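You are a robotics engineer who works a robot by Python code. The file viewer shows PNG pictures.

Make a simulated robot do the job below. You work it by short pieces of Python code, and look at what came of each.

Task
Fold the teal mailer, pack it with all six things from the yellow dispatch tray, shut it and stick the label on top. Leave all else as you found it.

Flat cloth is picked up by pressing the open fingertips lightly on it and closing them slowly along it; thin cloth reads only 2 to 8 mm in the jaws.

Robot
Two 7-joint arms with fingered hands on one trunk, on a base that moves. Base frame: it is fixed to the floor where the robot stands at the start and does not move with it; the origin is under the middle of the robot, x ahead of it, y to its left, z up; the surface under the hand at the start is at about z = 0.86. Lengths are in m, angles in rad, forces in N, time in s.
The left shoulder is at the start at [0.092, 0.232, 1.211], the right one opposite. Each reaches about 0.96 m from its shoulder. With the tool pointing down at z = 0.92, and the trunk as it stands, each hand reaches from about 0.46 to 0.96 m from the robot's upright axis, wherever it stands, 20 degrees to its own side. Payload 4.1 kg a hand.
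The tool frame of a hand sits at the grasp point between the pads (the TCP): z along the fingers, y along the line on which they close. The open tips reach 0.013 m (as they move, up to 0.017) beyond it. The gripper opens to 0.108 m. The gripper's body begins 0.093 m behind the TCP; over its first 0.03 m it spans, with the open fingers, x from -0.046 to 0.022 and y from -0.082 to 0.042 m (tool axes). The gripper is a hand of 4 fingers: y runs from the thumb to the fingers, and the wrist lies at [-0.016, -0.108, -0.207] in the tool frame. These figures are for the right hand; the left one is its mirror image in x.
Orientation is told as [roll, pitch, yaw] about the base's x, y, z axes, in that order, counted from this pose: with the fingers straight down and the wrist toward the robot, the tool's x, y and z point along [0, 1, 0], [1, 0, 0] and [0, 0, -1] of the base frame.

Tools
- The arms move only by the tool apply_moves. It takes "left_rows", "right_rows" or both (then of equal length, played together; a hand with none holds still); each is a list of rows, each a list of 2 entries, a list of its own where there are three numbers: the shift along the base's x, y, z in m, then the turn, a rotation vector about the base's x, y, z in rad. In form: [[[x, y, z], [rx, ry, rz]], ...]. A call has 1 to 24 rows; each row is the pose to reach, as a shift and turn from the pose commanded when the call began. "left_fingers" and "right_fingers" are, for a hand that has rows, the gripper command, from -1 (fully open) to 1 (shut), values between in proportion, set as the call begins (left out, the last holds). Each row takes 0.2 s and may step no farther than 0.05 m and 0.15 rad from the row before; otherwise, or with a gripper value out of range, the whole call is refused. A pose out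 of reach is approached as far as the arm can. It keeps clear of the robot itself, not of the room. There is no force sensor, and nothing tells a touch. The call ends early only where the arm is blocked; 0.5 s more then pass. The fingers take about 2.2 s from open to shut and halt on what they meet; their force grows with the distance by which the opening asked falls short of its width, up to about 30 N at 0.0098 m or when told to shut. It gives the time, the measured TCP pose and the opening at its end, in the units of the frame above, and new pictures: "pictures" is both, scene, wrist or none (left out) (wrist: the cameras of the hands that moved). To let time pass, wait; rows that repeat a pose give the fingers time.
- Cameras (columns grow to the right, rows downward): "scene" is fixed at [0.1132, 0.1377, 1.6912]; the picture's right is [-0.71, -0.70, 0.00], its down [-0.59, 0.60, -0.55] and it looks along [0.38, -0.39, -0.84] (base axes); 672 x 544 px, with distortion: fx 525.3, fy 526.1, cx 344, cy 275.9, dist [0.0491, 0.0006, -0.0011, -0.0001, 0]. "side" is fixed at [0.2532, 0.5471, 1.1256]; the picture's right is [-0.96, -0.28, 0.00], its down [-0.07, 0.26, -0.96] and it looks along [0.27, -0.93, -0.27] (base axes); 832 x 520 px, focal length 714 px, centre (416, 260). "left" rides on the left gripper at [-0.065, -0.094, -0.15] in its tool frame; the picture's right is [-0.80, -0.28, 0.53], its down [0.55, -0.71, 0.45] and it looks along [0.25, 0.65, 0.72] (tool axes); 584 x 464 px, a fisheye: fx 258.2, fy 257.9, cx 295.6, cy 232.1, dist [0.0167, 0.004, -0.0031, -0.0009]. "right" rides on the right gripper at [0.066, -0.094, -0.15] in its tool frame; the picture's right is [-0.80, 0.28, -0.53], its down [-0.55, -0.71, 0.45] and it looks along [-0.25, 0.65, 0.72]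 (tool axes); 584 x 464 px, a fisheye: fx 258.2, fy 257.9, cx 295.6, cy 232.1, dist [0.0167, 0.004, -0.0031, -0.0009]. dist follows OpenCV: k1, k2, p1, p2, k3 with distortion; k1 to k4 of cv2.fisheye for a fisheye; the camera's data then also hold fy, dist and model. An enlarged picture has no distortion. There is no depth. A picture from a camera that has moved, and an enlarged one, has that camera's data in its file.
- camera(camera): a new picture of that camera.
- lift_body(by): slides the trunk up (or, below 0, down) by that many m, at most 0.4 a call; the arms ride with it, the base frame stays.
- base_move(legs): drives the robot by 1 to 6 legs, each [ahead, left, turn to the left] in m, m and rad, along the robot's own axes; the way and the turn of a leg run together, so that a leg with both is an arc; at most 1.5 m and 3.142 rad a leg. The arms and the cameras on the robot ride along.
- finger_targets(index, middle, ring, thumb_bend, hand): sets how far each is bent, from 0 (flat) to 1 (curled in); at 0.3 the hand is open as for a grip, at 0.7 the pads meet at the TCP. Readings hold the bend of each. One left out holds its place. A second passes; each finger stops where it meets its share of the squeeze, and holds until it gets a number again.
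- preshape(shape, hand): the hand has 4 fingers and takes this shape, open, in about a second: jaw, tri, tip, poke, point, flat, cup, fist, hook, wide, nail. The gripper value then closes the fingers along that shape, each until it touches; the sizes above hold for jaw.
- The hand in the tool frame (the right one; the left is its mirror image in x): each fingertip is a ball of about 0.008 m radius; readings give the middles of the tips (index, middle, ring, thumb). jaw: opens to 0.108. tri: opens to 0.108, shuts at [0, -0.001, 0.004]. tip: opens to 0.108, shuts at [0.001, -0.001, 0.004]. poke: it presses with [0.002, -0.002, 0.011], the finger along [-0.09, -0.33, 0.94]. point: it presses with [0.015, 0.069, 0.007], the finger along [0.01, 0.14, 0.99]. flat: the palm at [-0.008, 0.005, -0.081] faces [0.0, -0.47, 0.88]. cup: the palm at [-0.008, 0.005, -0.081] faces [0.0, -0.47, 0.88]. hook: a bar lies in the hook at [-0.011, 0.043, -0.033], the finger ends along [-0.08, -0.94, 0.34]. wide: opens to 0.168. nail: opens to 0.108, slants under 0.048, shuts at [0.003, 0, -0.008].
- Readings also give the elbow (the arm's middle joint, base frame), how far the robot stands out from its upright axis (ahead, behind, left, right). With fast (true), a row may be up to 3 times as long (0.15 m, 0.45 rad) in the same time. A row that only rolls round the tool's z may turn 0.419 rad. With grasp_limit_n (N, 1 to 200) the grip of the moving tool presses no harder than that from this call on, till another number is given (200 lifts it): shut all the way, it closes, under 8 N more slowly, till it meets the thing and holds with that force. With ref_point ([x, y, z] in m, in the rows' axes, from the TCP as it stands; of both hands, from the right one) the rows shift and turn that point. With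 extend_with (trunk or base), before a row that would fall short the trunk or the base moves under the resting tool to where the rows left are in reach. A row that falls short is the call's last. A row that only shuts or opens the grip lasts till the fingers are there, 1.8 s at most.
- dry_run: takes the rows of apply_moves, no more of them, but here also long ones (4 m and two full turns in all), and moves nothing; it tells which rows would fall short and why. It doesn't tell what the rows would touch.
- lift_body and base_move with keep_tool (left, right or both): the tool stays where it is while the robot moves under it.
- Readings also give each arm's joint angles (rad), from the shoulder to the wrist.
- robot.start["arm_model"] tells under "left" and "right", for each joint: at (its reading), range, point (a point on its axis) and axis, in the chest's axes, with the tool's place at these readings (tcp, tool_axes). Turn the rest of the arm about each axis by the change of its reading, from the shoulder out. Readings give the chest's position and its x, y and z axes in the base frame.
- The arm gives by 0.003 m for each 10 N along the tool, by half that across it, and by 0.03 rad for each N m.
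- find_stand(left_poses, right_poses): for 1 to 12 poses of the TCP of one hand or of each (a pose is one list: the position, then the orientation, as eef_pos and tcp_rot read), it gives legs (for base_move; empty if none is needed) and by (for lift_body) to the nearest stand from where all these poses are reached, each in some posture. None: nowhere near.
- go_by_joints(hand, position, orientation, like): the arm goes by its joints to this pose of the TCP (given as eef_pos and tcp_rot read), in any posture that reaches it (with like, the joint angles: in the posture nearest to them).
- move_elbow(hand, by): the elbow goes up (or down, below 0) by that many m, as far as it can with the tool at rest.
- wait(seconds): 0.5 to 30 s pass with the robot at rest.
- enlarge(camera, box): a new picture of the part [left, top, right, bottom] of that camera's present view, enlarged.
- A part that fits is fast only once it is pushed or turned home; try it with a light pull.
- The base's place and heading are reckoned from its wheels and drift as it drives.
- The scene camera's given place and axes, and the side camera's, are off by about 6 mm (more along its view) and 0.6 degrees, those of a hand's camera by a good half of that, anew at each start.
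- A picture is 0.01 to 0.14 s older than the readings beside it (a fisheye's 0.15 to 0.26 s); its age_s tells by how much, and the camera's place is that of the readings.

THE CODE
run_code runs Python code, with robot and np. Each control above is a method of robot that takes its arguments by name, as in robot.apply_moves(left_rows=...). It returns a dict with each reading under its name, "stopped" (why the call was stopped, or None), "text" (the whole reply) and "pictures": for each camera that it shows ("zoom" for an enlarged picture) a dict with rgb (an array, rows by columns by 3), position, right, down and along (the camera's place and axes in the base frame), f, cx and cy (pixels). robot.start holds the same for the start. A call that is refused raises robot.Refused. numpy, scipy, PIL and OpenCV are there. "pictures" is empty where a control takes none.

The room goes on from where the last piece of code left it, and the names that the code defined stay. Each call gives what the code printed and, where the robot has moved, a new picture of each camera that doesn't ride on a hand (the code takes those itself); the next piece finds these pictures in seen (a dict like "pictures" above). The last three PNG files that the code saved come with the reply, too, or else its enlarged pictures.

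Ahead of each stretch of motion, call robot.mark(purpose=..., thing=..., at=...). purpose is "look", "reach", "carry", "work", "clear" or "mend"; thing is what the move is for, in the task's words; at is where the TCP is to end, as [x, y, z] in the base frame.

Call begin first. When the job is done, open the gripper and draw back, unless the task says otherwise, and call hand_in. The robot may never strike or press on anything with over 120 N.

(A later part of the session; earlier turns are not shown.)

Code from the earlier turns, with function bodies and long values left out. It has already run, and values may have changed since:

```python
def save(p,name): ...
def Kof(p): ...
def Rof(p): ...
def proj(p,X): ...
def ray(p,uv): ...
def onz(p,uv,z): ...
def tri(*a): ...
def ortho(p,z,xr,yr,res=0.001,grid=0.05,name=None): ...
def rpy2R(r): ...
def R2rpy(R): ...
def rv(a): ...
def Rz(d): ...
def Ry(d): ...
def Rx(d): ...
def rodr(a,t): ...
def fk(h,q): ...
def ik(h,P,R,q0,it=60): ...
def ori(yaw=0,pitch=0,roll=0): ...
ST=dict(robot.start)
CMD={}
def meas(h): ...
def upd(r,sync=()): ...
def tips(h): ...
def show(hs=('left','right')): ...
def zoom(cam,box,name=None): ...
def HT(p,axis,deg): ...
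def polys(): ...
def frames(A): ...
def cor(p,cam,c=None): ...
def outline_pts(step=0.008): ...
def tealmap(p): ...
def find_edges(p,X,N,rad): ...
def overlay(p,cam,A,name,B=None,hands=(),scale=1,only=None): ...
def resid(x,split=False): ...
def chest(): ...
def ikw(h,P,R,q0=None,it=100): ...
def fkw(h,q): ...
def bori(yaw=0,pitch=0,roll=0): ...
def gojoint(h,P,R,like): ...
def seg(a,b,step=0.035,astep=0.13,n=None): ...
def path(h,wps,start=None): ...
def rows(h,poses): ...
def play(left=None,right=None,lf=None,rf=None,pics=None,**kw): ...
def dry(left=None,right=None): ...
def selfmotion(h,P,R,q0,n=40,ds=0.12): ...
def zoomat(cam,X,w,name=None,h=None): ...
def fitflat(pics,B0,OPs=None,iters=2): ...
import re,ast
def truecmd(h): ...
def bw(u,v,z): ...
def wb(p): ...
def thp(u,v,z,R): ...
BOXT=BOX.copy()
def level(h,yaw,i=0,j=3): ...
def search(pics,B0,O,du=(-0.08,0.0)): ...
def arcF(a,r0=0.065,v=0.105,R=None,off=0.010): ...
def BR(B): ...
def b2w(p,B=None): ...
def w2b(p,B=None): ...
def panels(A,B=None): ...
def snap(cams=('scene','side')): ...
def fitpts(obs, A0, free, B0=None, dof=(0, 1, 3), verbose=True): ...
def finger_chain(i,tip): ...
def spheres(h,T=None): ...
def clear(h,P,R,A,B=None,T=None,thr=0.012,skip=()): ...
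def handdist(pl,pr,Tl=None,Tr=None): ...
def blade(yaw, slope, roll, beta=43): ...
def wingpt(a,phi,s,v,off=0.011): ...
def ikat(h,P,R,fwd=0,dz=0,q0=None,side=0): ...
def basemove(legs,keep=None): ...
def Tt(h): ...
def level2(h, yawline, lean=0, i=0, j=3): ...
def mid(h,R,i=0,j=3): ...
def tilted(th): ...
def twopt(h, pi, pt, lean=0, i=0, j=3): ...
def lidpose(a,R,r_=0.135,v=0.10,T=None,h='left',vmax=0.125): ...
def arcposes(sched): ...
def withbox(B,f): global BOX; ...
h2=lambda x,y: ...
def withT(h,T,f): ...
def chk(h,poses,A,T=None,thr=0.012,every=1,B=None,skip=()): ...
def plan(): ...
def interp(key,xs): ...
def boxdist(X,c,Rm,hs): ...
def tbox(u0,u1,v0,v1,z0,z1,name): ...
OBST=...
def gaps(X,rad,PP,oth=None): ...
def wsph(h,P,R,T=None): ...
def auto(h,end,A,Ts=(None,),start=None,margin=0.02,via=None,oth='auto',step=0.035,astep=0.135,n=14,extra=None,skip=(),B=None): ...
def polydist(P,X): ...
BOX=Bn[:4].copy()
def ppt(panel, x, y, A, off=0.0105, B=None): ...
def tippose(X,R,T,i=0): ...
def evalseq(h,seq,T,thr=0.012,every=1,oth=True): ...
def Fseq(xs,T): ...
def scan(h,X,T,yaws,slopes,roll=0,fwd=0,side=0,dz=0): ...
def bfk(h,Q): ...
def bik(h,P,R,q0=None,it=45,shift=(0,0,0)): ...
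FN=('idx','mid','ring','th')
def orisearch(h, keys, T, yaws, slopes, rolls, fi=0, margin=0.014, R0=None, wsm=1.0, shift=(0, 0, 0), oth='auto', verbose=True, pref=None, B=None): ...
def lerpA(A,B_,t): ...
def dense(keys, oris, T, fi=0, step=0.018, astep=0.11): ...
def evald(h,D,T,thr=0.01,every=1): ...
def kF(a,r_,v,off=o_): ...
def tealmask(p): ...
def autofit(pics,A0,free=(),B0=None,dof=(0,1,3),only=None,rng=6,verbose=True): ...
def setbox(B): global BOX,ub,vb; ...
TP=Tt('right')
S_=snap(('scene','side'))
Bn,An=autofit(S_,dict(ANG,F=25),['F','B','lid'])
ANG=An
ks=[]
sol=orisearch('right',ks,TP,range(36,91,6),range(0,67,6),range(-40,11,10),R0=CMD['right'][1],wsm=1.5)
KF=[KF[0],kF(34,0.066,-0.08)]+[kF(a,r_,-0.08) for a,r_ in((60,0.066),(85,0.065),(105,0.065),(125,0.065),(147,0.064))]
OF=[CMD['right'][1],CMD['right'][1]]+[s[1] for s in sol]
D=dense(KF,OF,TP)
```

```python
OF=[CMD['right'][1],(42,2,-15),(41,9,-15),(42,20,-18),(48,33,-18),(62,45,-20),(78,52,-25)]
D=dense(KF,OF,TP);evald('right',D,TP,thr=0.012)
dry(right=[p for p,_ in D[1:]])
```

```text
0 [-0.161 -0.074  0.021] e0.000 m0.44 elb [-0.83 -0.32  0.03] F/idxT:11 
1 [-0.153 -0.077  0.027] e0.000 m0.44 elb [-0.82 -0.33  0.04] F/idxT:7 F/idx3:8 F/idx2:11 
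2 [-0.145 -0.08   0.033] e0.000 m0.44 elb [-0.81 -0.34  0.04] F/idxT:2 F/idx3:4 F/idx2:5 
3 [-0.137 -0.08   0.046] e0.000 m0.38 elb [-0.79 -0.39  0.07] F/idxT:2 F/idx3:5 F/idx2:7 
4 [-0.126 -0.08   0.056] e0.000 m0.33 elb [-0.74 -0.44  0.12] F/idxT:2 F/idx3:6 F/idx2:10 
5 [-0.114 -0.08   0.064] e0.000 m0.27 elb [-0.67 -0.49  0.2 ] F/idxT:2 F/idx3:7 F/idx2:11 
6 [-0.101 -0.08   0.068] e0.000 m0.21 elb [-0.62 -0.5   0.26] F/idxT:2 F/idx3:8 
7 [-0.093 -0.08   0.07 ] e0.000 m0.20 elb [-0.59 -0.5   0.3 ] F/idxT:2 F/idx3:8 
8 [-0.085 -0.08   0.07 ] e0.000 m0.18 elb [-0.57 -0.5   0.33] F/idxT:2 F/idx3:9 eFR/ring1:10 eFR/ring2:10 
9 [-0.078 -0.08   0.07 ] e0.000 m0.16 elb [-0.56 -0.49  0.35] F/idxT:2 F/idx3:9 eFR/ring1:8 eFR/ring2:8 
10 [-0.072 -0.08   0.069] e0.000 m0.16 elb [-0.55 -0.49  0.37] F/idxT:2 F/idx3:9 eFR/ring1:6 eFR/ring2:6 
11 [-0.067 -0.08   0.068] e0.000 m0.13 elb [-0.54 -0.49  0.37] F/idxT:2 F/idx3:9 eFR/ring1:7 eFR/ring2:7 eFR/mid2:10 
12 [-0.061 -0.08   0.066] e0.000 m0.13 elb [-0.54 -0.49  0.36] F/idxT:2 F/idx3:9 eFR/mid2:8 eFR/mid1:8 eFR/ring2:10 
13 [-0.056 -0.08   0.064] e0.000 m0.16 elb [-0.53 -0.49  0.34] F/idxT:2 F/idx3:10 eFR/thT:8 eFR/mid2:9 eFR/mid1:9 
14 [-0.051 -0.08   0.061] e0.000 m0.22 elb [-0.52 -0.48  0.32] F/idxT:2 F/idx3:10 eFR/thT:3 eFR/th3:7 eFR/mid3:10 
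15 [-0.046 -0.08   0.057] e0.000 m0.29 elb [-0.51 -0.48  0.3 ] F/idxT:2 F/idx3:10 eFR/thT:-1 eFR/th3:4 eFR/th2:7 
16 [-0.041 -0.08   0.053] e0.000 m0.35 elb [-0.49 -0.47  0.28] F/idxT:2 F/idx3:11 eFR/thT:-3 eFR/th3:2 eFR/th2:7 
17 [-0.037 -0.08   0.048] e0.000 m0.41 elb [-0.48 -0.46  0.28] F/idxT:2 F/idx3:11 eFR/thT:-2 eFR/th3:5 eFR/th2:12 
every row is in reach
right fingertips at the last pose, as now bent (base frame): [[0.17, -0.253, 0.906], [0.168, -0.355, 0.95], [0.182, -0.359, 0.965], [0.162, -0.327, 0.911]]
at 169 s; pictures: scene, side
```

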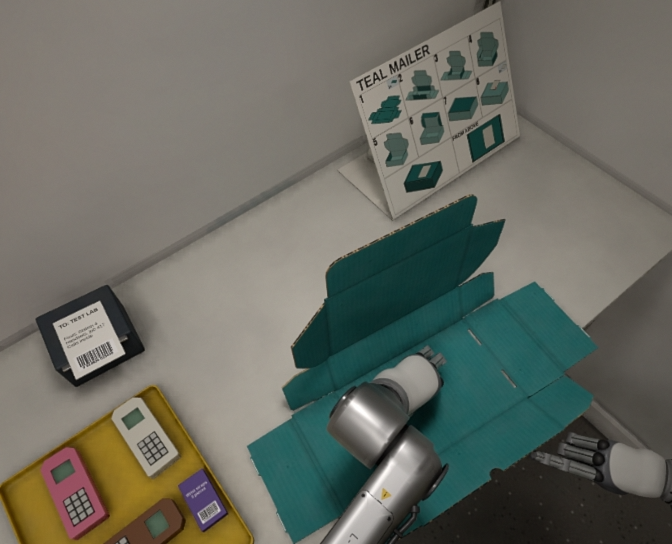

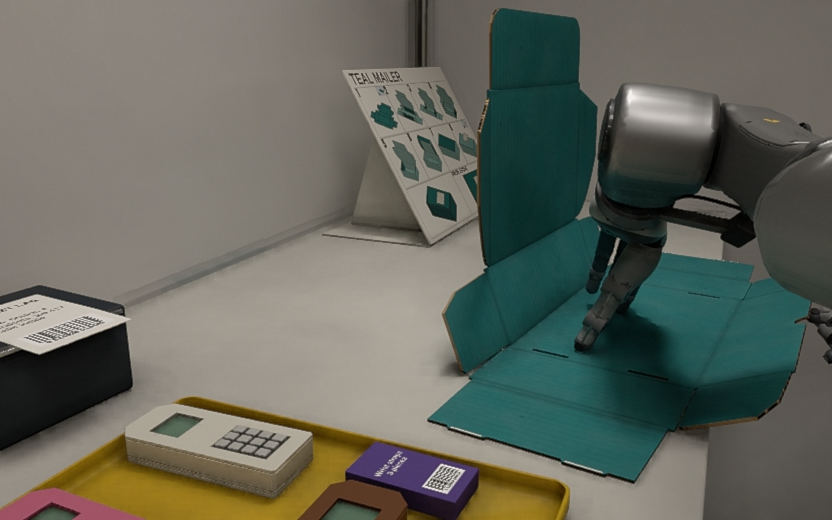

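```python
OF=[CMD['right'][1],(42,2,-15),(41,9,-15),(42,20,-18),(47,34,-14),(58,48,-6),(72,56,6)]
D=dense(KF,OF,TP);evald('right',D[7:],TP,thr=0.012)
def mingap(h,D,T,skipf=0):
    S,N=spheres(h,T);sel=np.array([not n.startswith(FN[skipf]) for n in N]);o='left' if h=='right' else 'right';oth=wsph(o,*meas(o))
    return min(gaps((S[:,:3]@R.T+P)[sel],S[sel,3],list(panels(A).values()),oth).min() for (P,R),A in D)
g=mingap('right',D,TP);print(g)
t=robot.dry_run(right_rows=rows('right',[p for p,_ in D[1:]]))['text'];print(t[:200])
if g>0.003 and t.startswith('every row'):
    robot.mark(purpose='work',thing='teal mailer',at=[float(a) for a in D[-1][0][0]])
    play(right=[p for p,_ in D[1:]]);show();print(wb(tips('right')).round(3),w2b(ST['right_elbow'],BOXT))
    S_=snap(('scene','side'))
    overlay(S_['side'],'side',dict(ANG,F=145),'b.png',hands=('left','right'),scale=2);overlay(S_['scene'],'scene',dict(ANG,F=145),'a.png',hands=('left','right'),scale=2)
```

```text
0 [-0.093 -0.08   0.07 ] e0.000 m0.17 elb [-0.6  -0.5   0.29] F/idxT:2 F/idx3:8 
1 [-0.085 -0.08   0.07 ] e0.000 m0.16 elb [-0.57 -0.5   0.33] F/idxT:2 F/idx3:9 
2 [-0.078 -0.08   0.07 ] e0.000 m0.13 elb [-0.56 -0.49  0.35] F/idxT:2 F/idx3:9 eFR/ring1:12 eFR/ring2:12 
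3 [-0.07  -0.08   0.069] e0.000 m0.09 elb [-0.55 -0.49  0.37] F/idxT:2 F/idx3:9 eFR/ring1:10 eFR/ring2:10 
4 [-0.063 -0.08   0.067] e0.000 m0.07 elb [-0.54 -0.49  0.36] F/idxT:2 F/idx3:9 eFR/ring1:11 eFR/ring2:11 
5 [-0.056 -0.08   0.064] e0.000 m0.10 elb [-0.53 -0.49  0.35] F/idxT:2 F/idx3:9 
6 [-0.046 -0.08   0.057] e0.000 m0.19 elb [-0.51 -0.48  0.32] F/idxT:2 F/idx3:10 
7 [-0.037 -0.08   0.048] e0.000 m0.29 elb [-0.49 -0.47  0.31] F/idxT:2 F/idx3:10 
0.010443780209634173
every row is in reach
right fingertips at the last pose, as now bent (base frame): [[0.167, -0.252, 0.905], [0.124, -0.346, 0.946], [0.136, -0.359, 0.956], [0.123, -0.313, 0.912]]
left pos [0.2567, -0.1488, 0.8736] rot [ 17.5  -3.4 -98.8] open 0.102 jaw [0.34, 0.3, 0.3, 0.34] q [1.124, 0.532, -1.206, 1.765, 1.105, -0.833, -0.274] elbow [0.1097, 0.2995, 1.067]
   err mm [ 3.1 -2.1  5.7] deg [-0.5 -0.7  0.2]
right pos [0.1073, -0.3415, 0.8971] rot [ 3.6  8.7 52.9] open 0.05 fingers [0.11, 0.93, 0.95, 0.94] q [0.963, 1.499, -1.194, 2.255, 1.532, -0.808, -0.051] elbow [-0.1915, -0.6036, 1.2183]
   err mm [-3.6  0.3  0.1] deg [ 0.4 -0.1  0.6]
[[-0.053 -0.093  0.039]
 [-0.057 -0.187  0.086]
 [-0.042 -0.196  0.095]
 [-0.067 -0.155  0.051]] [-0.4865 -0.473   0.3535]
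at 175 s; pictures: scene, side, b.png, a.png
```

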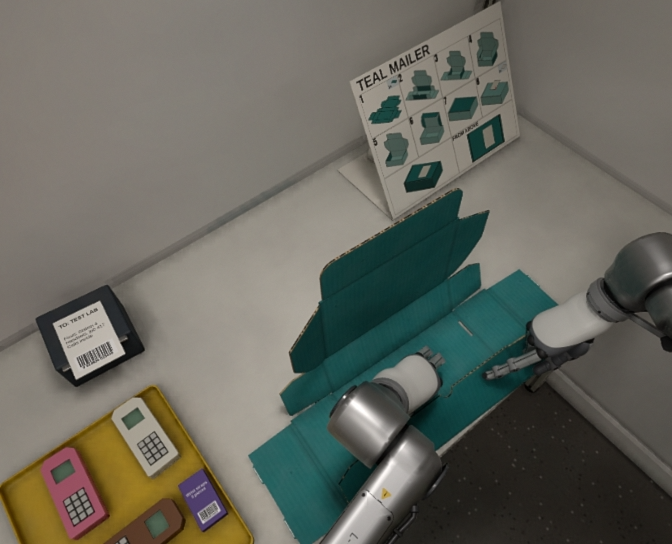

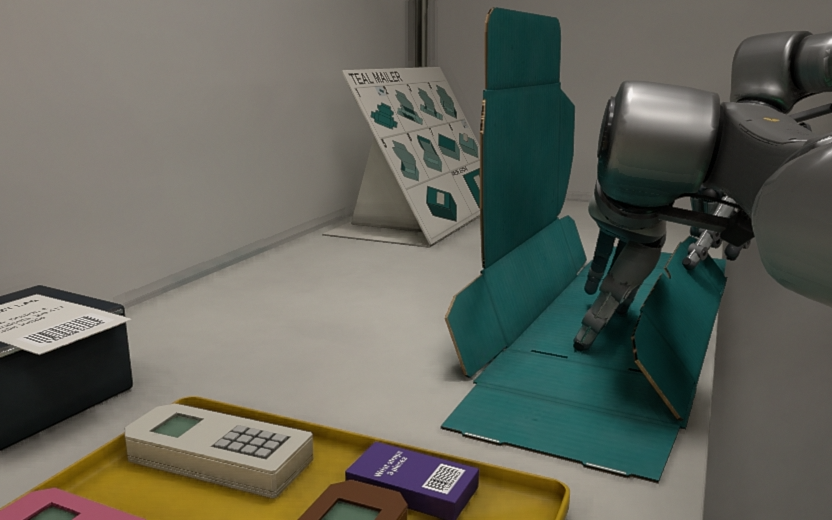

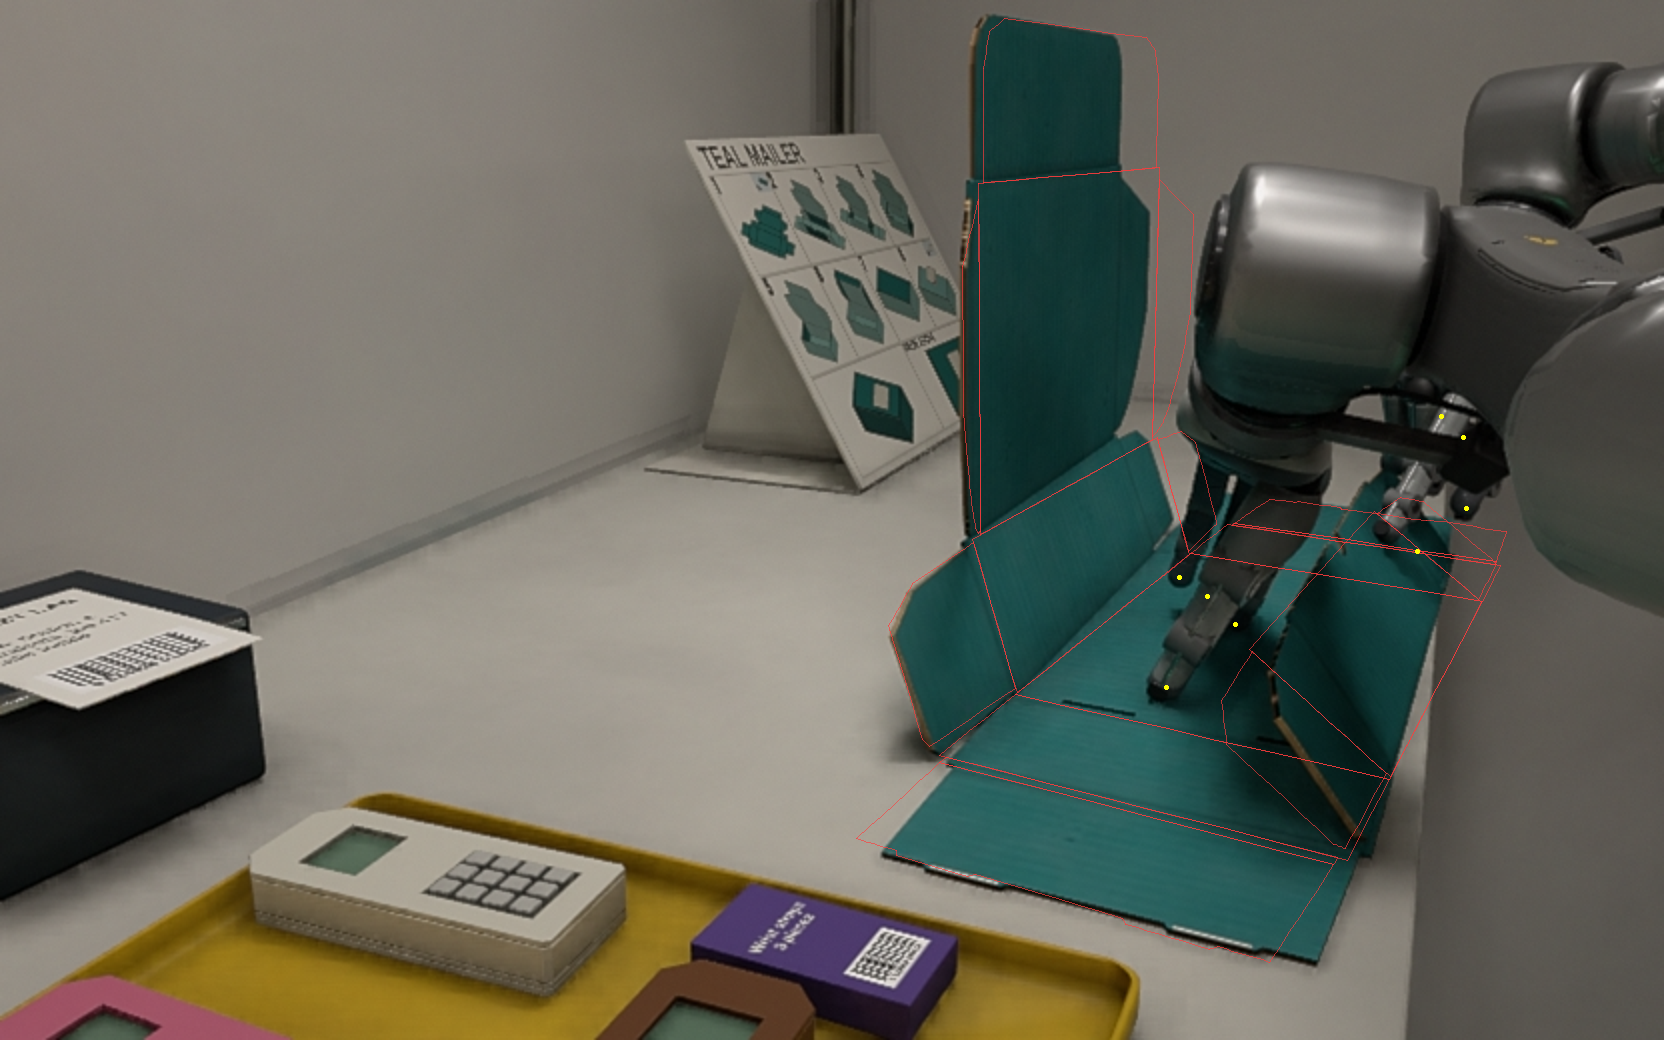

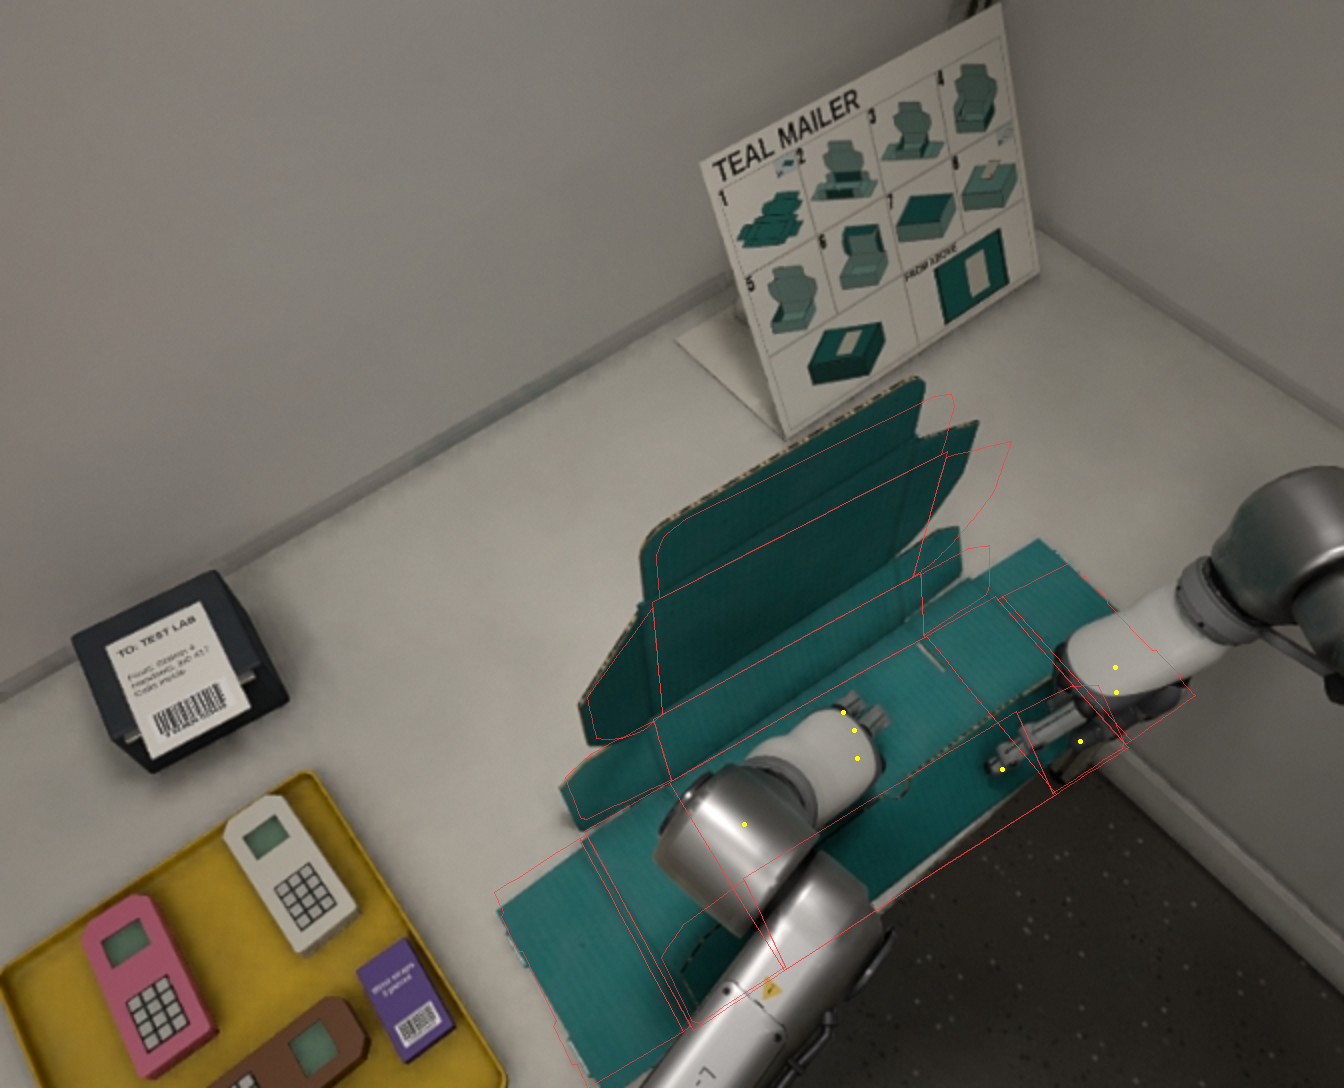

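```python
r=robot.camera(camera='scene');print({k:v for k,v in r.items() if k not in('pictures','text')}.keys())
S_=snap(('scene','side','left','right'));sc,sd=S_['scene'],S_['side']
obs=[(sd,'side','iL',10,h2(882,853)),(sd,'side','iL',1,h2(1318,962)),(sc,'scene','iL',10,h2(497,911)),(sc,'scene','iR',10,h2(1039,539)),(sd,'side','eFL',2,h2(1356,834)),(sd,'side','eFL',3,h2(1275,715)),(sc,'scene','wR',1,h2(979,422))]
Bn,An=fitpts(obs,dict(ANG,F=120),['F','B'],B0=BOX)
Bn,An=autofit({'scene':sc,'side':sd},An,['B','lid'],B0=Bn);setbox(Bn);ANG=An
t=robot.dry_run(right_rows=[[[0,0,0],[0,0,0]]])['text'];T_=np.array(ast.literal_eval(re.search(r'\[\[.*\]\]',t).group(0)));print(wb(T_).round(3),wb(tips('right')).round(3),wb(tips('left')).round(3))
overlay(sd,'side',ANG,'b.png',hands=('left','right'),scale=2);overlay(S_['right'],'right',ANG,'c.png',hands=('left','right'),scale=2);overlay(S_['left'],'left',ANG,'a.png',hands=('left','right'),scale=2)
```

```text
dict_keys(['stopped', 'taken'])
[  0.2353  -0.1861   0.8648 -10.5328   0.       0.    ] {'F': 130.0, 'B': 70.0, 'wL': 20.0, 'lid': 17.3, 'eBL': -5.4, 'eBR': -4.0} [-0.1 -0.3 -0.7 -0.6  0.  -0.3 -0.4 -0.2  0.9  0.5  0.5  1.9  0.1 -0.1]
[  0.2384  -0.1855   0.8648 -10.0185] T [-0.1161 -0.0013] -2.4 {'F': 130.0, 'B': 67.0, 'wL': 20.0, 'lid': 20.7, 'eBL': -5.4, 'eBR': -4.0} n [61, 77] med 1.28
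[[-0.062 -0.079  0.043]
 [-0.085 -0.178  0.086]
 [-0.071 -0.189  0.096]
 [-0.091 -0.146  0.052]] [[-0.075 -0.086  0.039]
 [-0.088 -0.179  0.086]
 [-0.074 -0.189  0.095]
 [-0.096 -0.146  0.051]] [[ 0.006 -0.012  0.007]
 [ 0.024 -0.023  0.017]
 [ 0.039 -0.022  0.026]
 [ 0.017  0.099  0.011]]
at 180 s; pictures: scene, side, b.png, c.png, a.png
```

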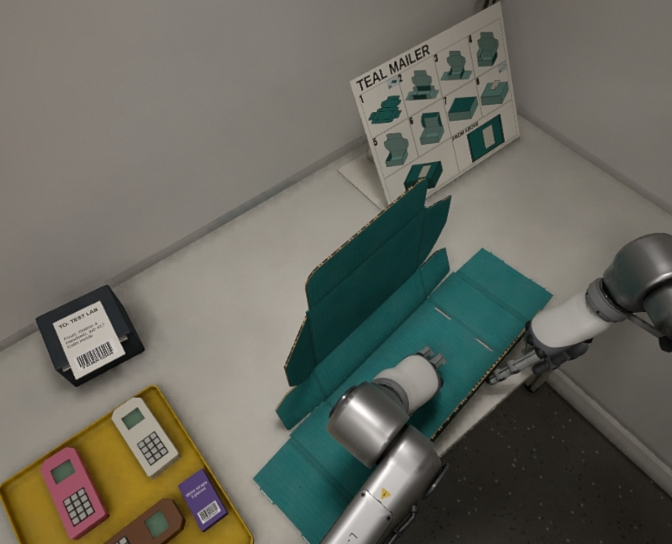

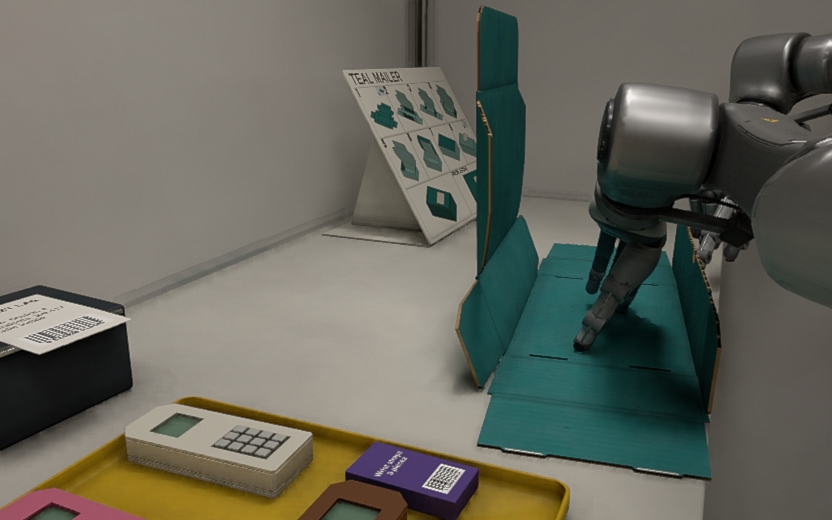

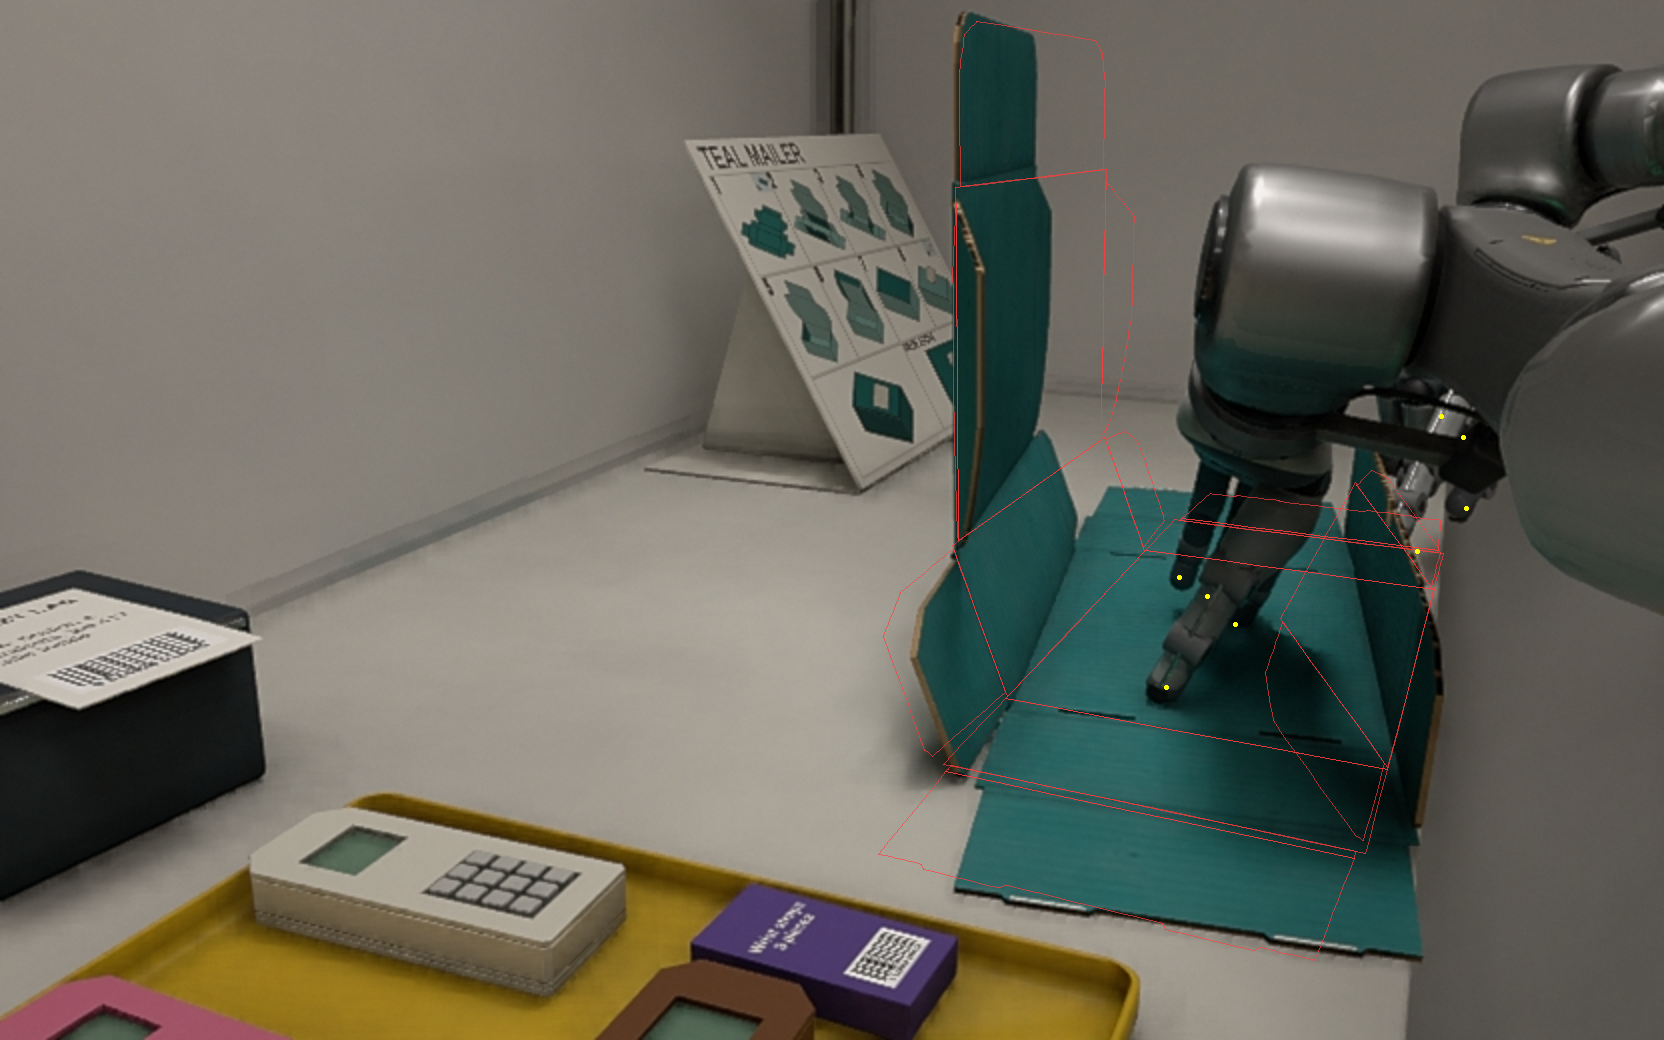

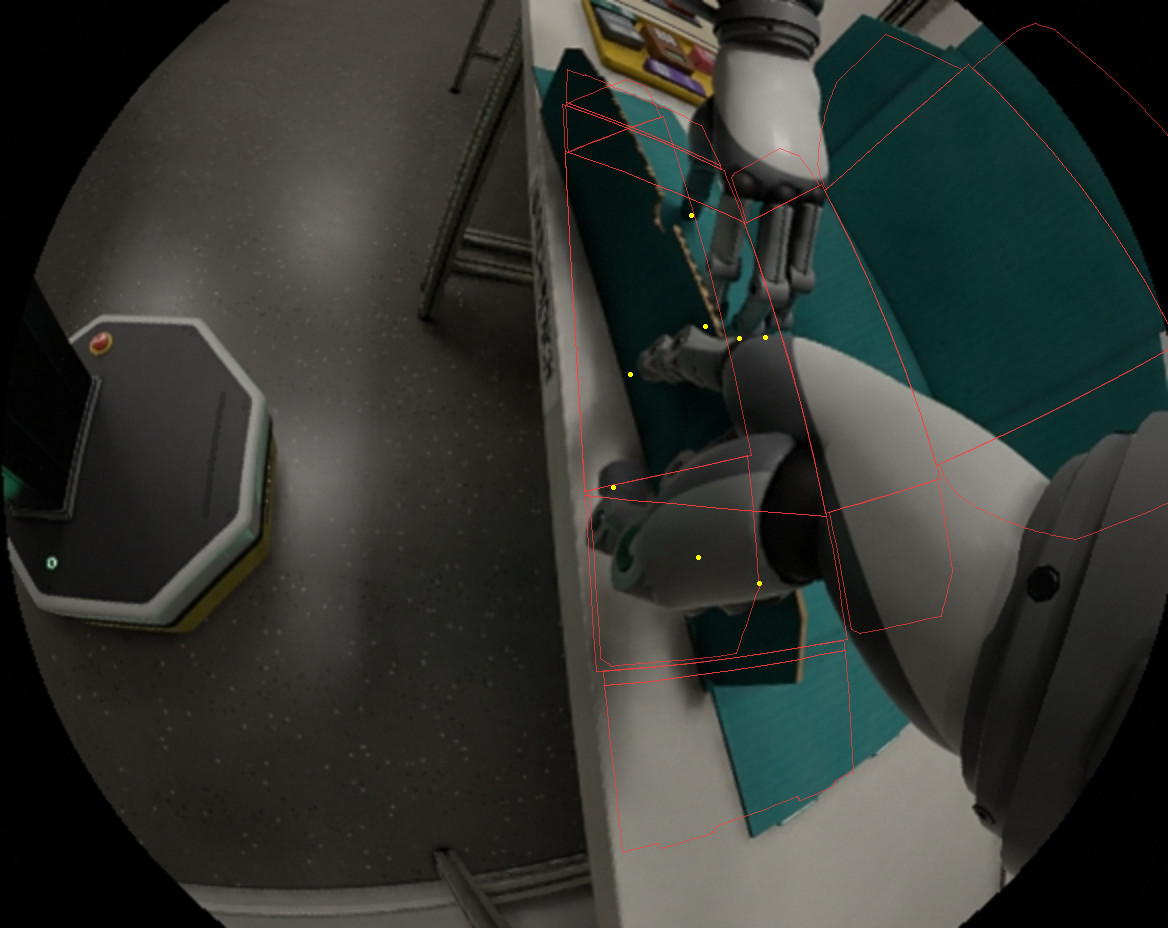

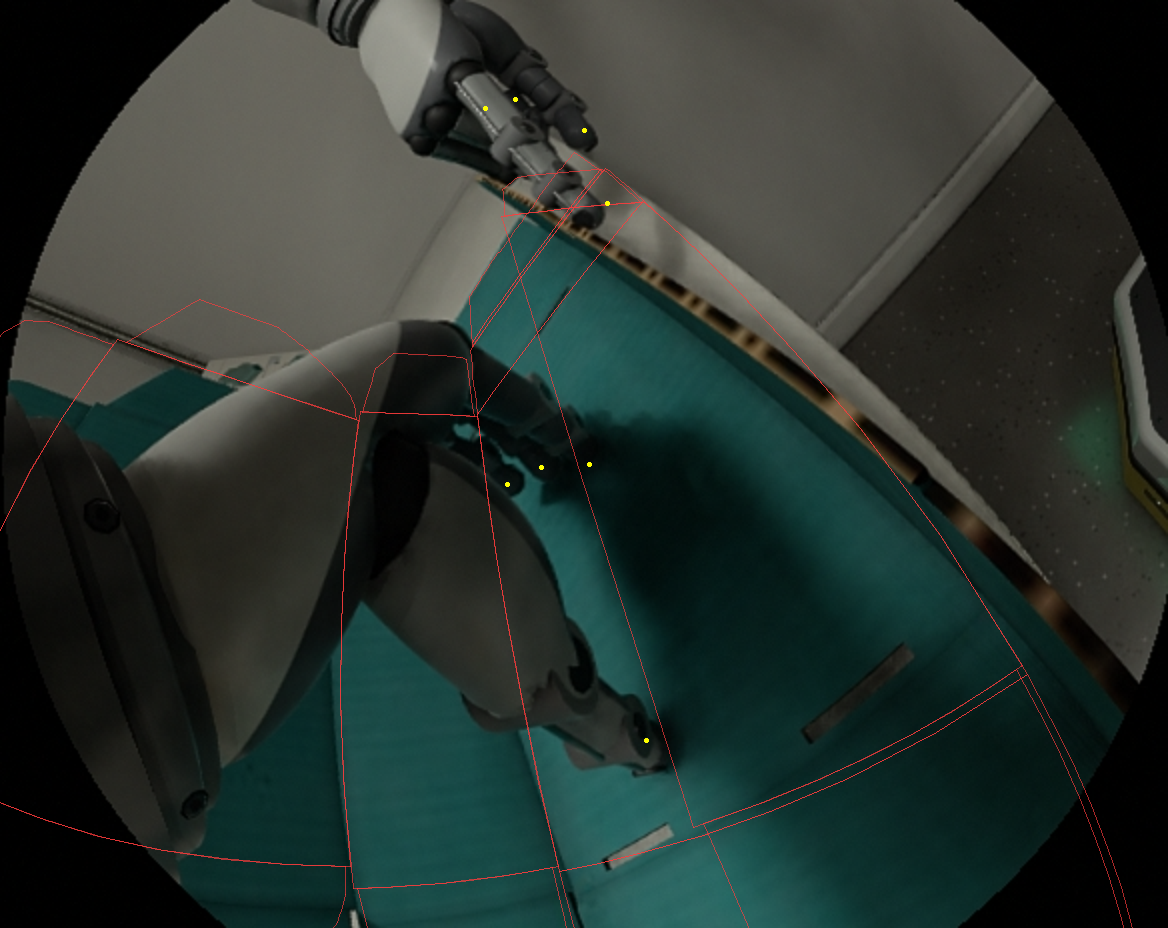

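```python
upd(robot.wait(seconds=0.5));show()
S_=snap(('scene','side'));sc,sd=S_['scene'],S_['side']
obs=[(sd,'side','iL',10,(477,445)),(sd,'side','iL',1,(711,479)),(sc,'scene','iL',10,(253,478)),(sc,'scene','iR',10,(483,248)),(sc,'scene','iR',1,(553,295)),(sd,'side','eFL',2,(710,412)),(sd,'side','eFL',3,(720,346)),(sc,'scene','wR',1,(451,195))]
Bn,An=fitpts(obs,dict(ANG,F=85,B=70,lid=17),['F','B'],B0=BOX)
Bn,An=autofit({'scene':sc,'side':sd},An,['B','lid','F'],B0=Bn);setbox(Bn);ANG=An
print(wb(tips('right')).round(3),wb(tips('left')).round(3),Tt('right'),Tt('left'));print(clear('right',*meas('right'),ANG),'|',clear('left',*meas('left'),ANG))
overlay(sd,'side',ANG,'b.png',hands=('left','right'),scale=2);overlay(sc,'scene',ANG,'a.png',hands=('left','right'),scale=2)
```

```text
left pos [0.2568, -0.1494, 0.8731] rot [ 17.1  -3.6 -99.3] open 0.1009 jaw [0.34, 0.3, 0.3, 0.34] q [1.124, 0.532, -1.206, 1.766, 1.115, -0.831, -0.283] elbow [0.1097, 0.2995, 1.067]
   err mm [ 3.2 -2.7  5.2] deg [-0.6 -0.3 -0.3]
right pos [0.1107, -0.341, 0.8956] rot [ 3.6  8.9 52.5] open 0.0609 fingers [0.02, 0.93, 0.95, 0.94] q [0.965, 1.492, -1.194, 2.25, 1.524, -0.812, -0.04] elbow [-0.186, -0.6032, 1.2164]
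   err mm [-0.2  0.8 -1.4] deg [0.2 0.  0.2]
[ 0.2571 -0.1884  0.8648  0.1556  0.      0.    ] {'F': 88.8, 'B': 69.7, 'wL': 20.0, 'lid': 17.0, 'eBL': -5.4, 'eBR': -4.0} [ 0.1 -1.3  0.1 -0.7 -0.1  0.2 -0.6  0.   0.2  0.7 -0.1 -0.6 -0.1  1.1 -0.2  0.5]
[ 0.2594 -0.1883  0.8648  0.5897] T [-0.0949 -0.0013] 8.2 {'F': 92.0, 'B': 71.3, 'wL': 20.0, 'lid': 16.5, 'eBL': -5.4, 'eBR': -4.0} n [230, 232] med 0.61
[[-0.097 -0.059  0.046]
 [-0.137 -0.157  0.084]
 [-0.125 -0.169  0.094]
 [-0.138 -0.123  0.05 ]] [[-0.019 -0.014  0.01 ]
 [-0.002 -0.024  0.017]
 [ 0.013 -0.027  0.025]
 [ 0.015  0.099  0.01 ]] [[ 0.0169  0.1023 -0.026 ]
 [-0.0106 -0.0038 -0.0494]
 [-0.027  -0.0078 -0.0595]
 [ 0.0093  0.0273 -0.0182]] [[-0.0086  0.0548  0.0039]
 [ 0.0107  0.0622  0.0032]
 [ 0.0278  0.0628  0.    ]
 [ 0.0069 -0.0623  0.0011]]
F/idx3:6 F/idx2:6 F/idxT:6 eFR/ring1:7 eFR/ring2:10 | base/thT:-3 base/idxT:-2 base/midT:4 table/thT:2
at 184 s; pictures: scene, side, b.png, a.png
```

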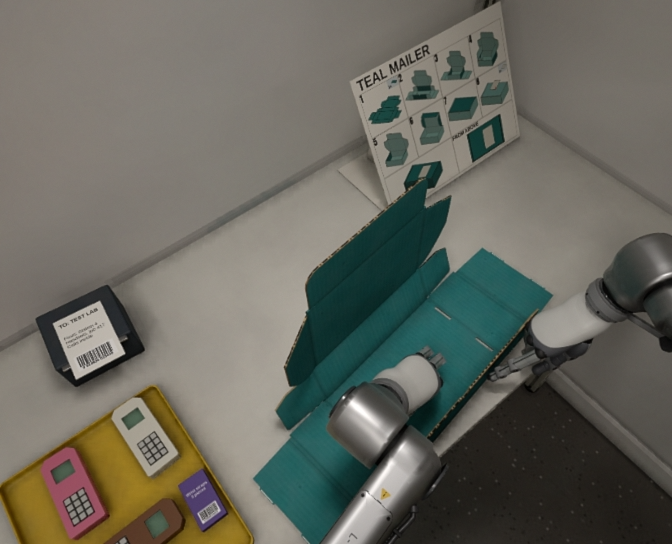

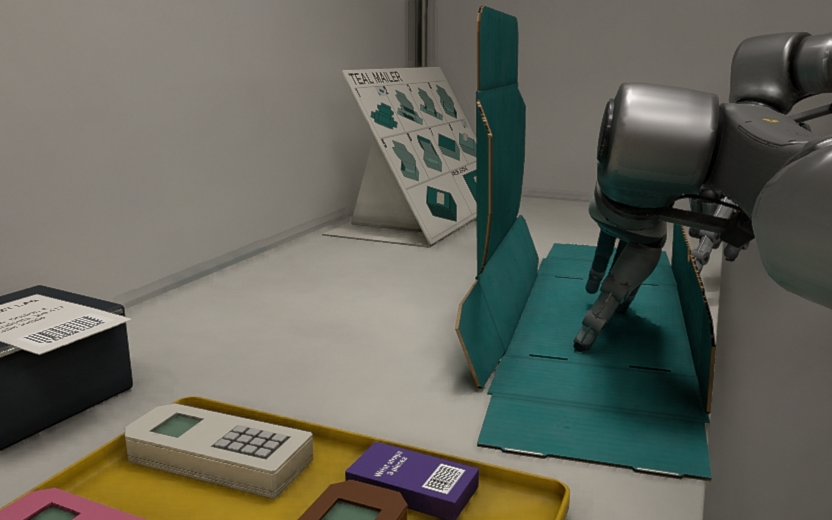

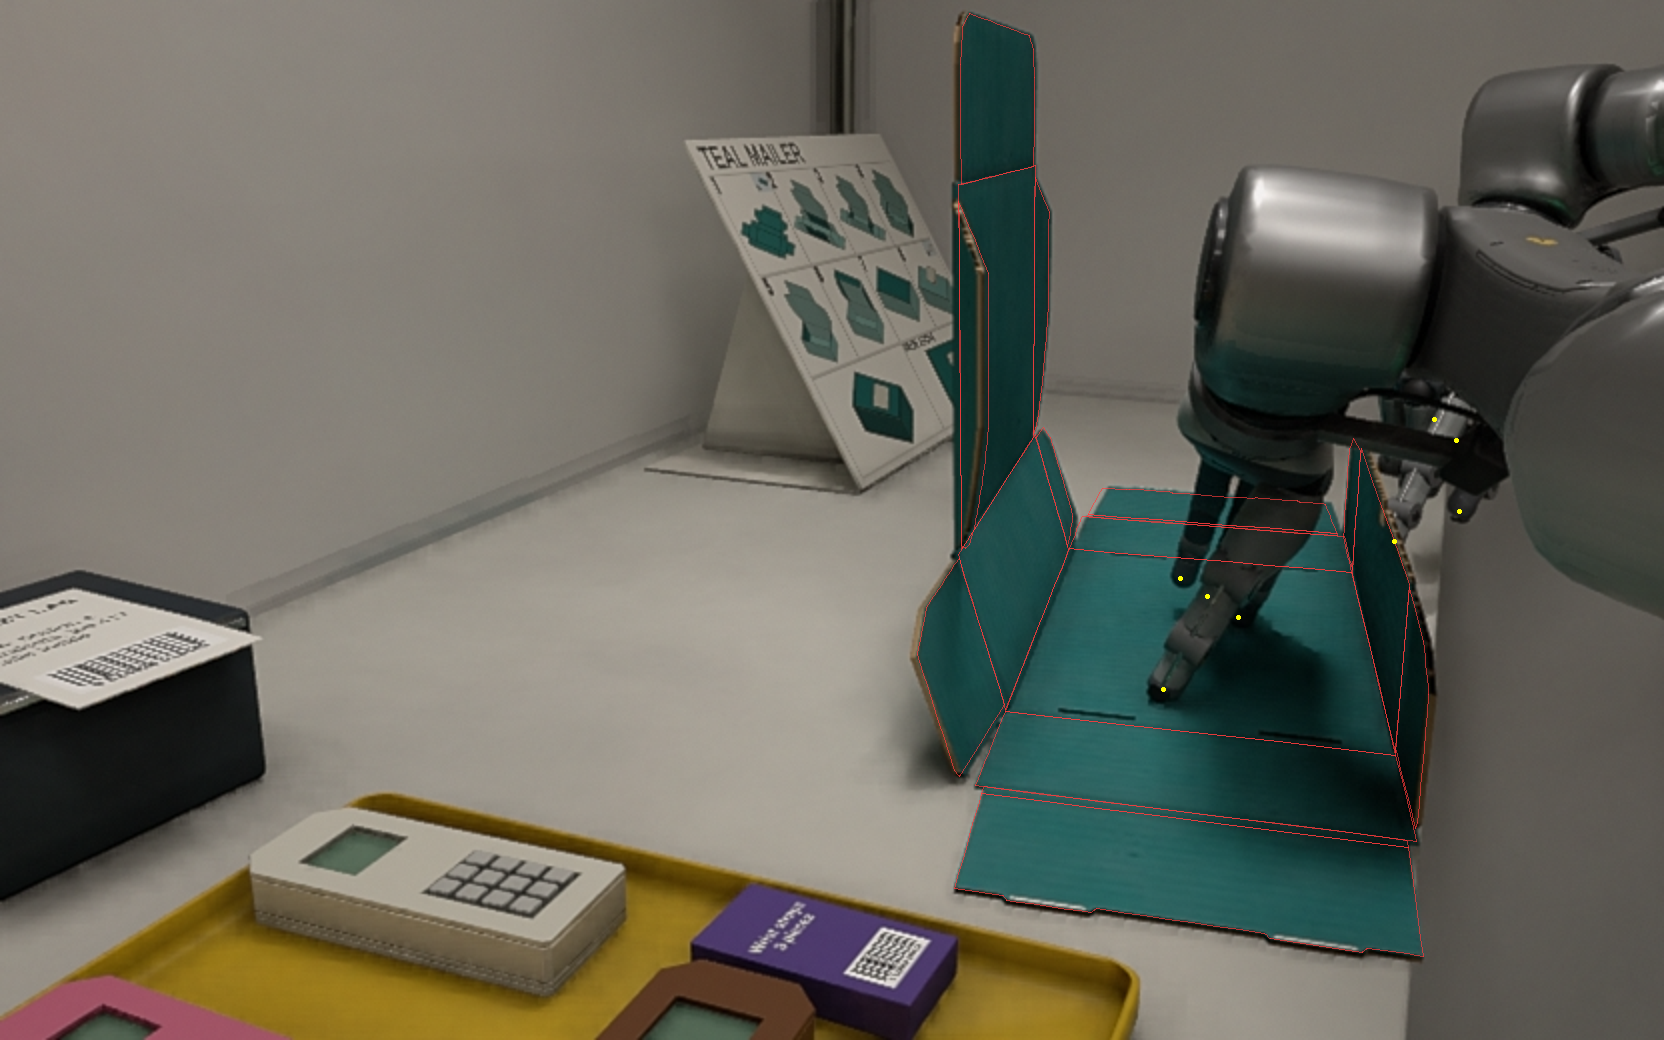

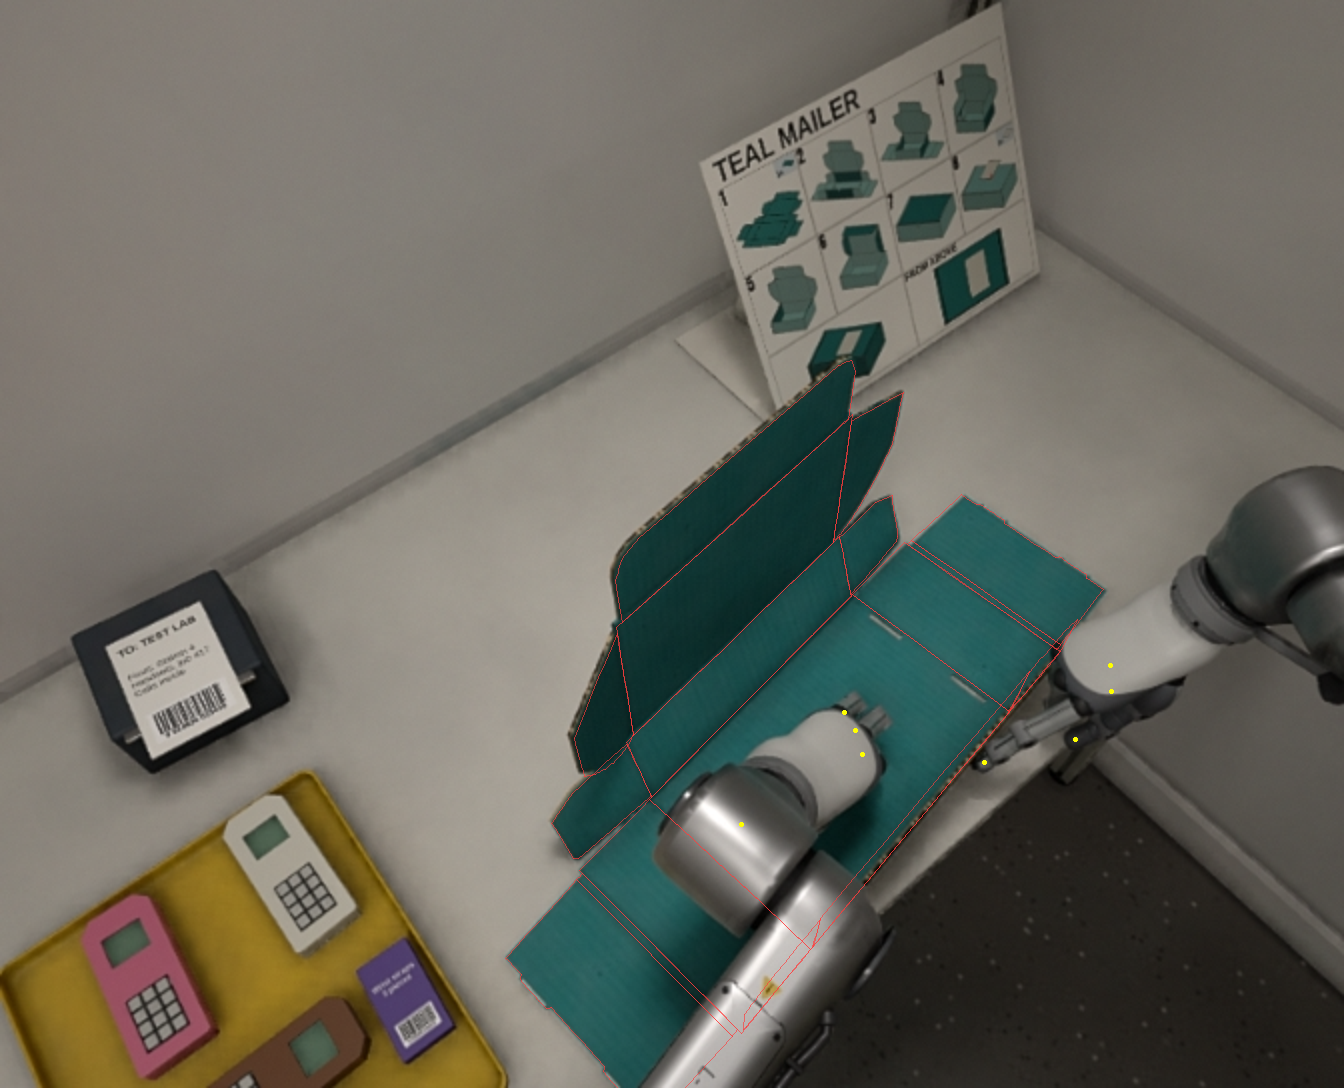

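```python
TP=np.array([[0.0130,0.1030,-0.0255],[-0.0106,-0.0038,-0.0494],[-0.027,-0.0078,-0.0595],[0.0093,0.0273,-0.0182]])
OBST[2]=tbox(0.16,0.4,-0.5,-0.18,0,0.08,'card');OBST.append(tbox(0.20,0.4,-0.5,-0.18,0,0.17,'card2'));OBST.append(tbox(0.25,0.4,-0.5,-0.18,0,0.26,'card3'))
def rotbox(B,piv,deg):
    B=np.array(B[:4],float);p=np.r_[B[:2],0]-np.r_[piv[:2],0];B[:2]=(Rz(deg)@p)[:2]+piv[:2];B[3]+=deg;return B
piv=tips('left')[3];B2=rotbox(BOX,piv,-19);print(B2,w2b(np.r_[B2[:2],.86],BOXT))
A0=dict(ANG,F=80)
k0=[('eB start',ppt('eBR',0.085+0.030,-0.131-0.062,A0,0.02),A0,['eBR']),('eB touch',ppt('eBR',0.085+0.030,-0.131-0.062,A0),A0,['eBR'])]
s0=orisearch('right',k0,TP,range(70,126,10),range(30,81,10),range(-40,61,20),R0=CMD['right'][1])
def later():
    ks=[]
    for a,f in((5,74),(45,88),(90,85),(125,80),(158,74)):
        A=dict(A0,B=f,eBR=a);ks.append(('eB%d'%a,ppt('eBR',0.085+0.028,-0.131-0.064,A),A,['eBR']))
    for a,f in((0,78),(45,88),(90,85),(125,78),(158,72)):
        A=dict(A0,B=76,eBR=80,F=f,eFR=a);ks.append(('eF%d'%a,ppt('eFR',-0.085-0.028,-0.131-0.064,A),A,['eFR']))
    orisearch('right',ks[:5],TP,range(45,126,10),range(30,81,10),range(-40,61,20))
    orisearch('right',ks[5:],TP,range(45,126,10),range(20,81,10),range(-60,61,20))
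withbox(B2,later)
```

```text
[  0.2279  -0.1782   0.8648 -18.4103] [-0.1275  0.0045 -0.0048]
eB start [ 0.117 -0.19   0.025] [110.  80.  60.] c0.0 m0.29 e0.003 fa0.066 eBR/idx2:7 eBR/idx1:7 eBR/idx3:11
eB touch [ 0.108 -0.191  0.028] [110.  80.  60.] c2.1 m0.39 e0.000 fa0.068 eBR/idx2:-2 eBR/idx1:0 eBR/idx3:1
eB5 [ 0.097 -0.194  0.03 ] [95. 40. 60.] c0.0 m0.54 e0.000 fa0.122 eBR/idxT:2 eBR/idx3:4 eBR/idx2:6
eB45 [ 0.048 -0.183  0.034] [95. 40. 60.] c0.0 m0.64 e0.000 fa0.118 eBR/idxT:2 eBR/idx3:9
eB90 [ 0.024 -0.141  0.038] [95. 40. 60.] c0.0 m0.75 e0.000 fa0.113 eBR/idxT:2 eBR/idx3:8
eB125 [ 0.032 -0.102  0.042] [95. 40. 60.] c0.0 m0.77 e0.000 fa0.102 eBR/idxT:2 eBR/idx3:6 eBR/idx2:8
eB158 [ 0.06  -0.075  0.041] [95. 40. 60.] c0.0 m0.76 e0.000 fa0.074 eBR/idxT:2 eBR/idx2:3 eBR/idx3:3
eF0 [-0.1   -0.194  0.03 ] [ 75.  30. -60.] c0.0 m0.36 e0.000 fa0.083 eFR/idxT:2 eFR/idx3:6 eFR/idx2:8
eF45 [-0.048 -0.183  0.034] [ 75.  30. -60.] c0.0 m0.49 e0.000 fa0.090 eFR/idxT:2 eFR/idx3:10
eF90 [-0.024 -0.141  0.038] [ 75.  30. -60.] c0.0 m0.50 e0.000 fa0.091 eFR/idxT:2 eFR/idx3:9
eF125 [-0.033 -0.102  0.044] [ 75.  30. -60.] c0.0 m0.40 e0.000 fa0.089 eFR/idxT:2 eFR/idx3:6 eFR/idx2:8
eF158 [-0.061 -0.075  0.042] [ 75.  30. -60.] c0.0 m0.28 e0.000 fa0.096 eFR/idx3:2 eFR/idx2:2 eFR/idxT:2
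at 184 s; pictures: none, as the robot has not moved
```

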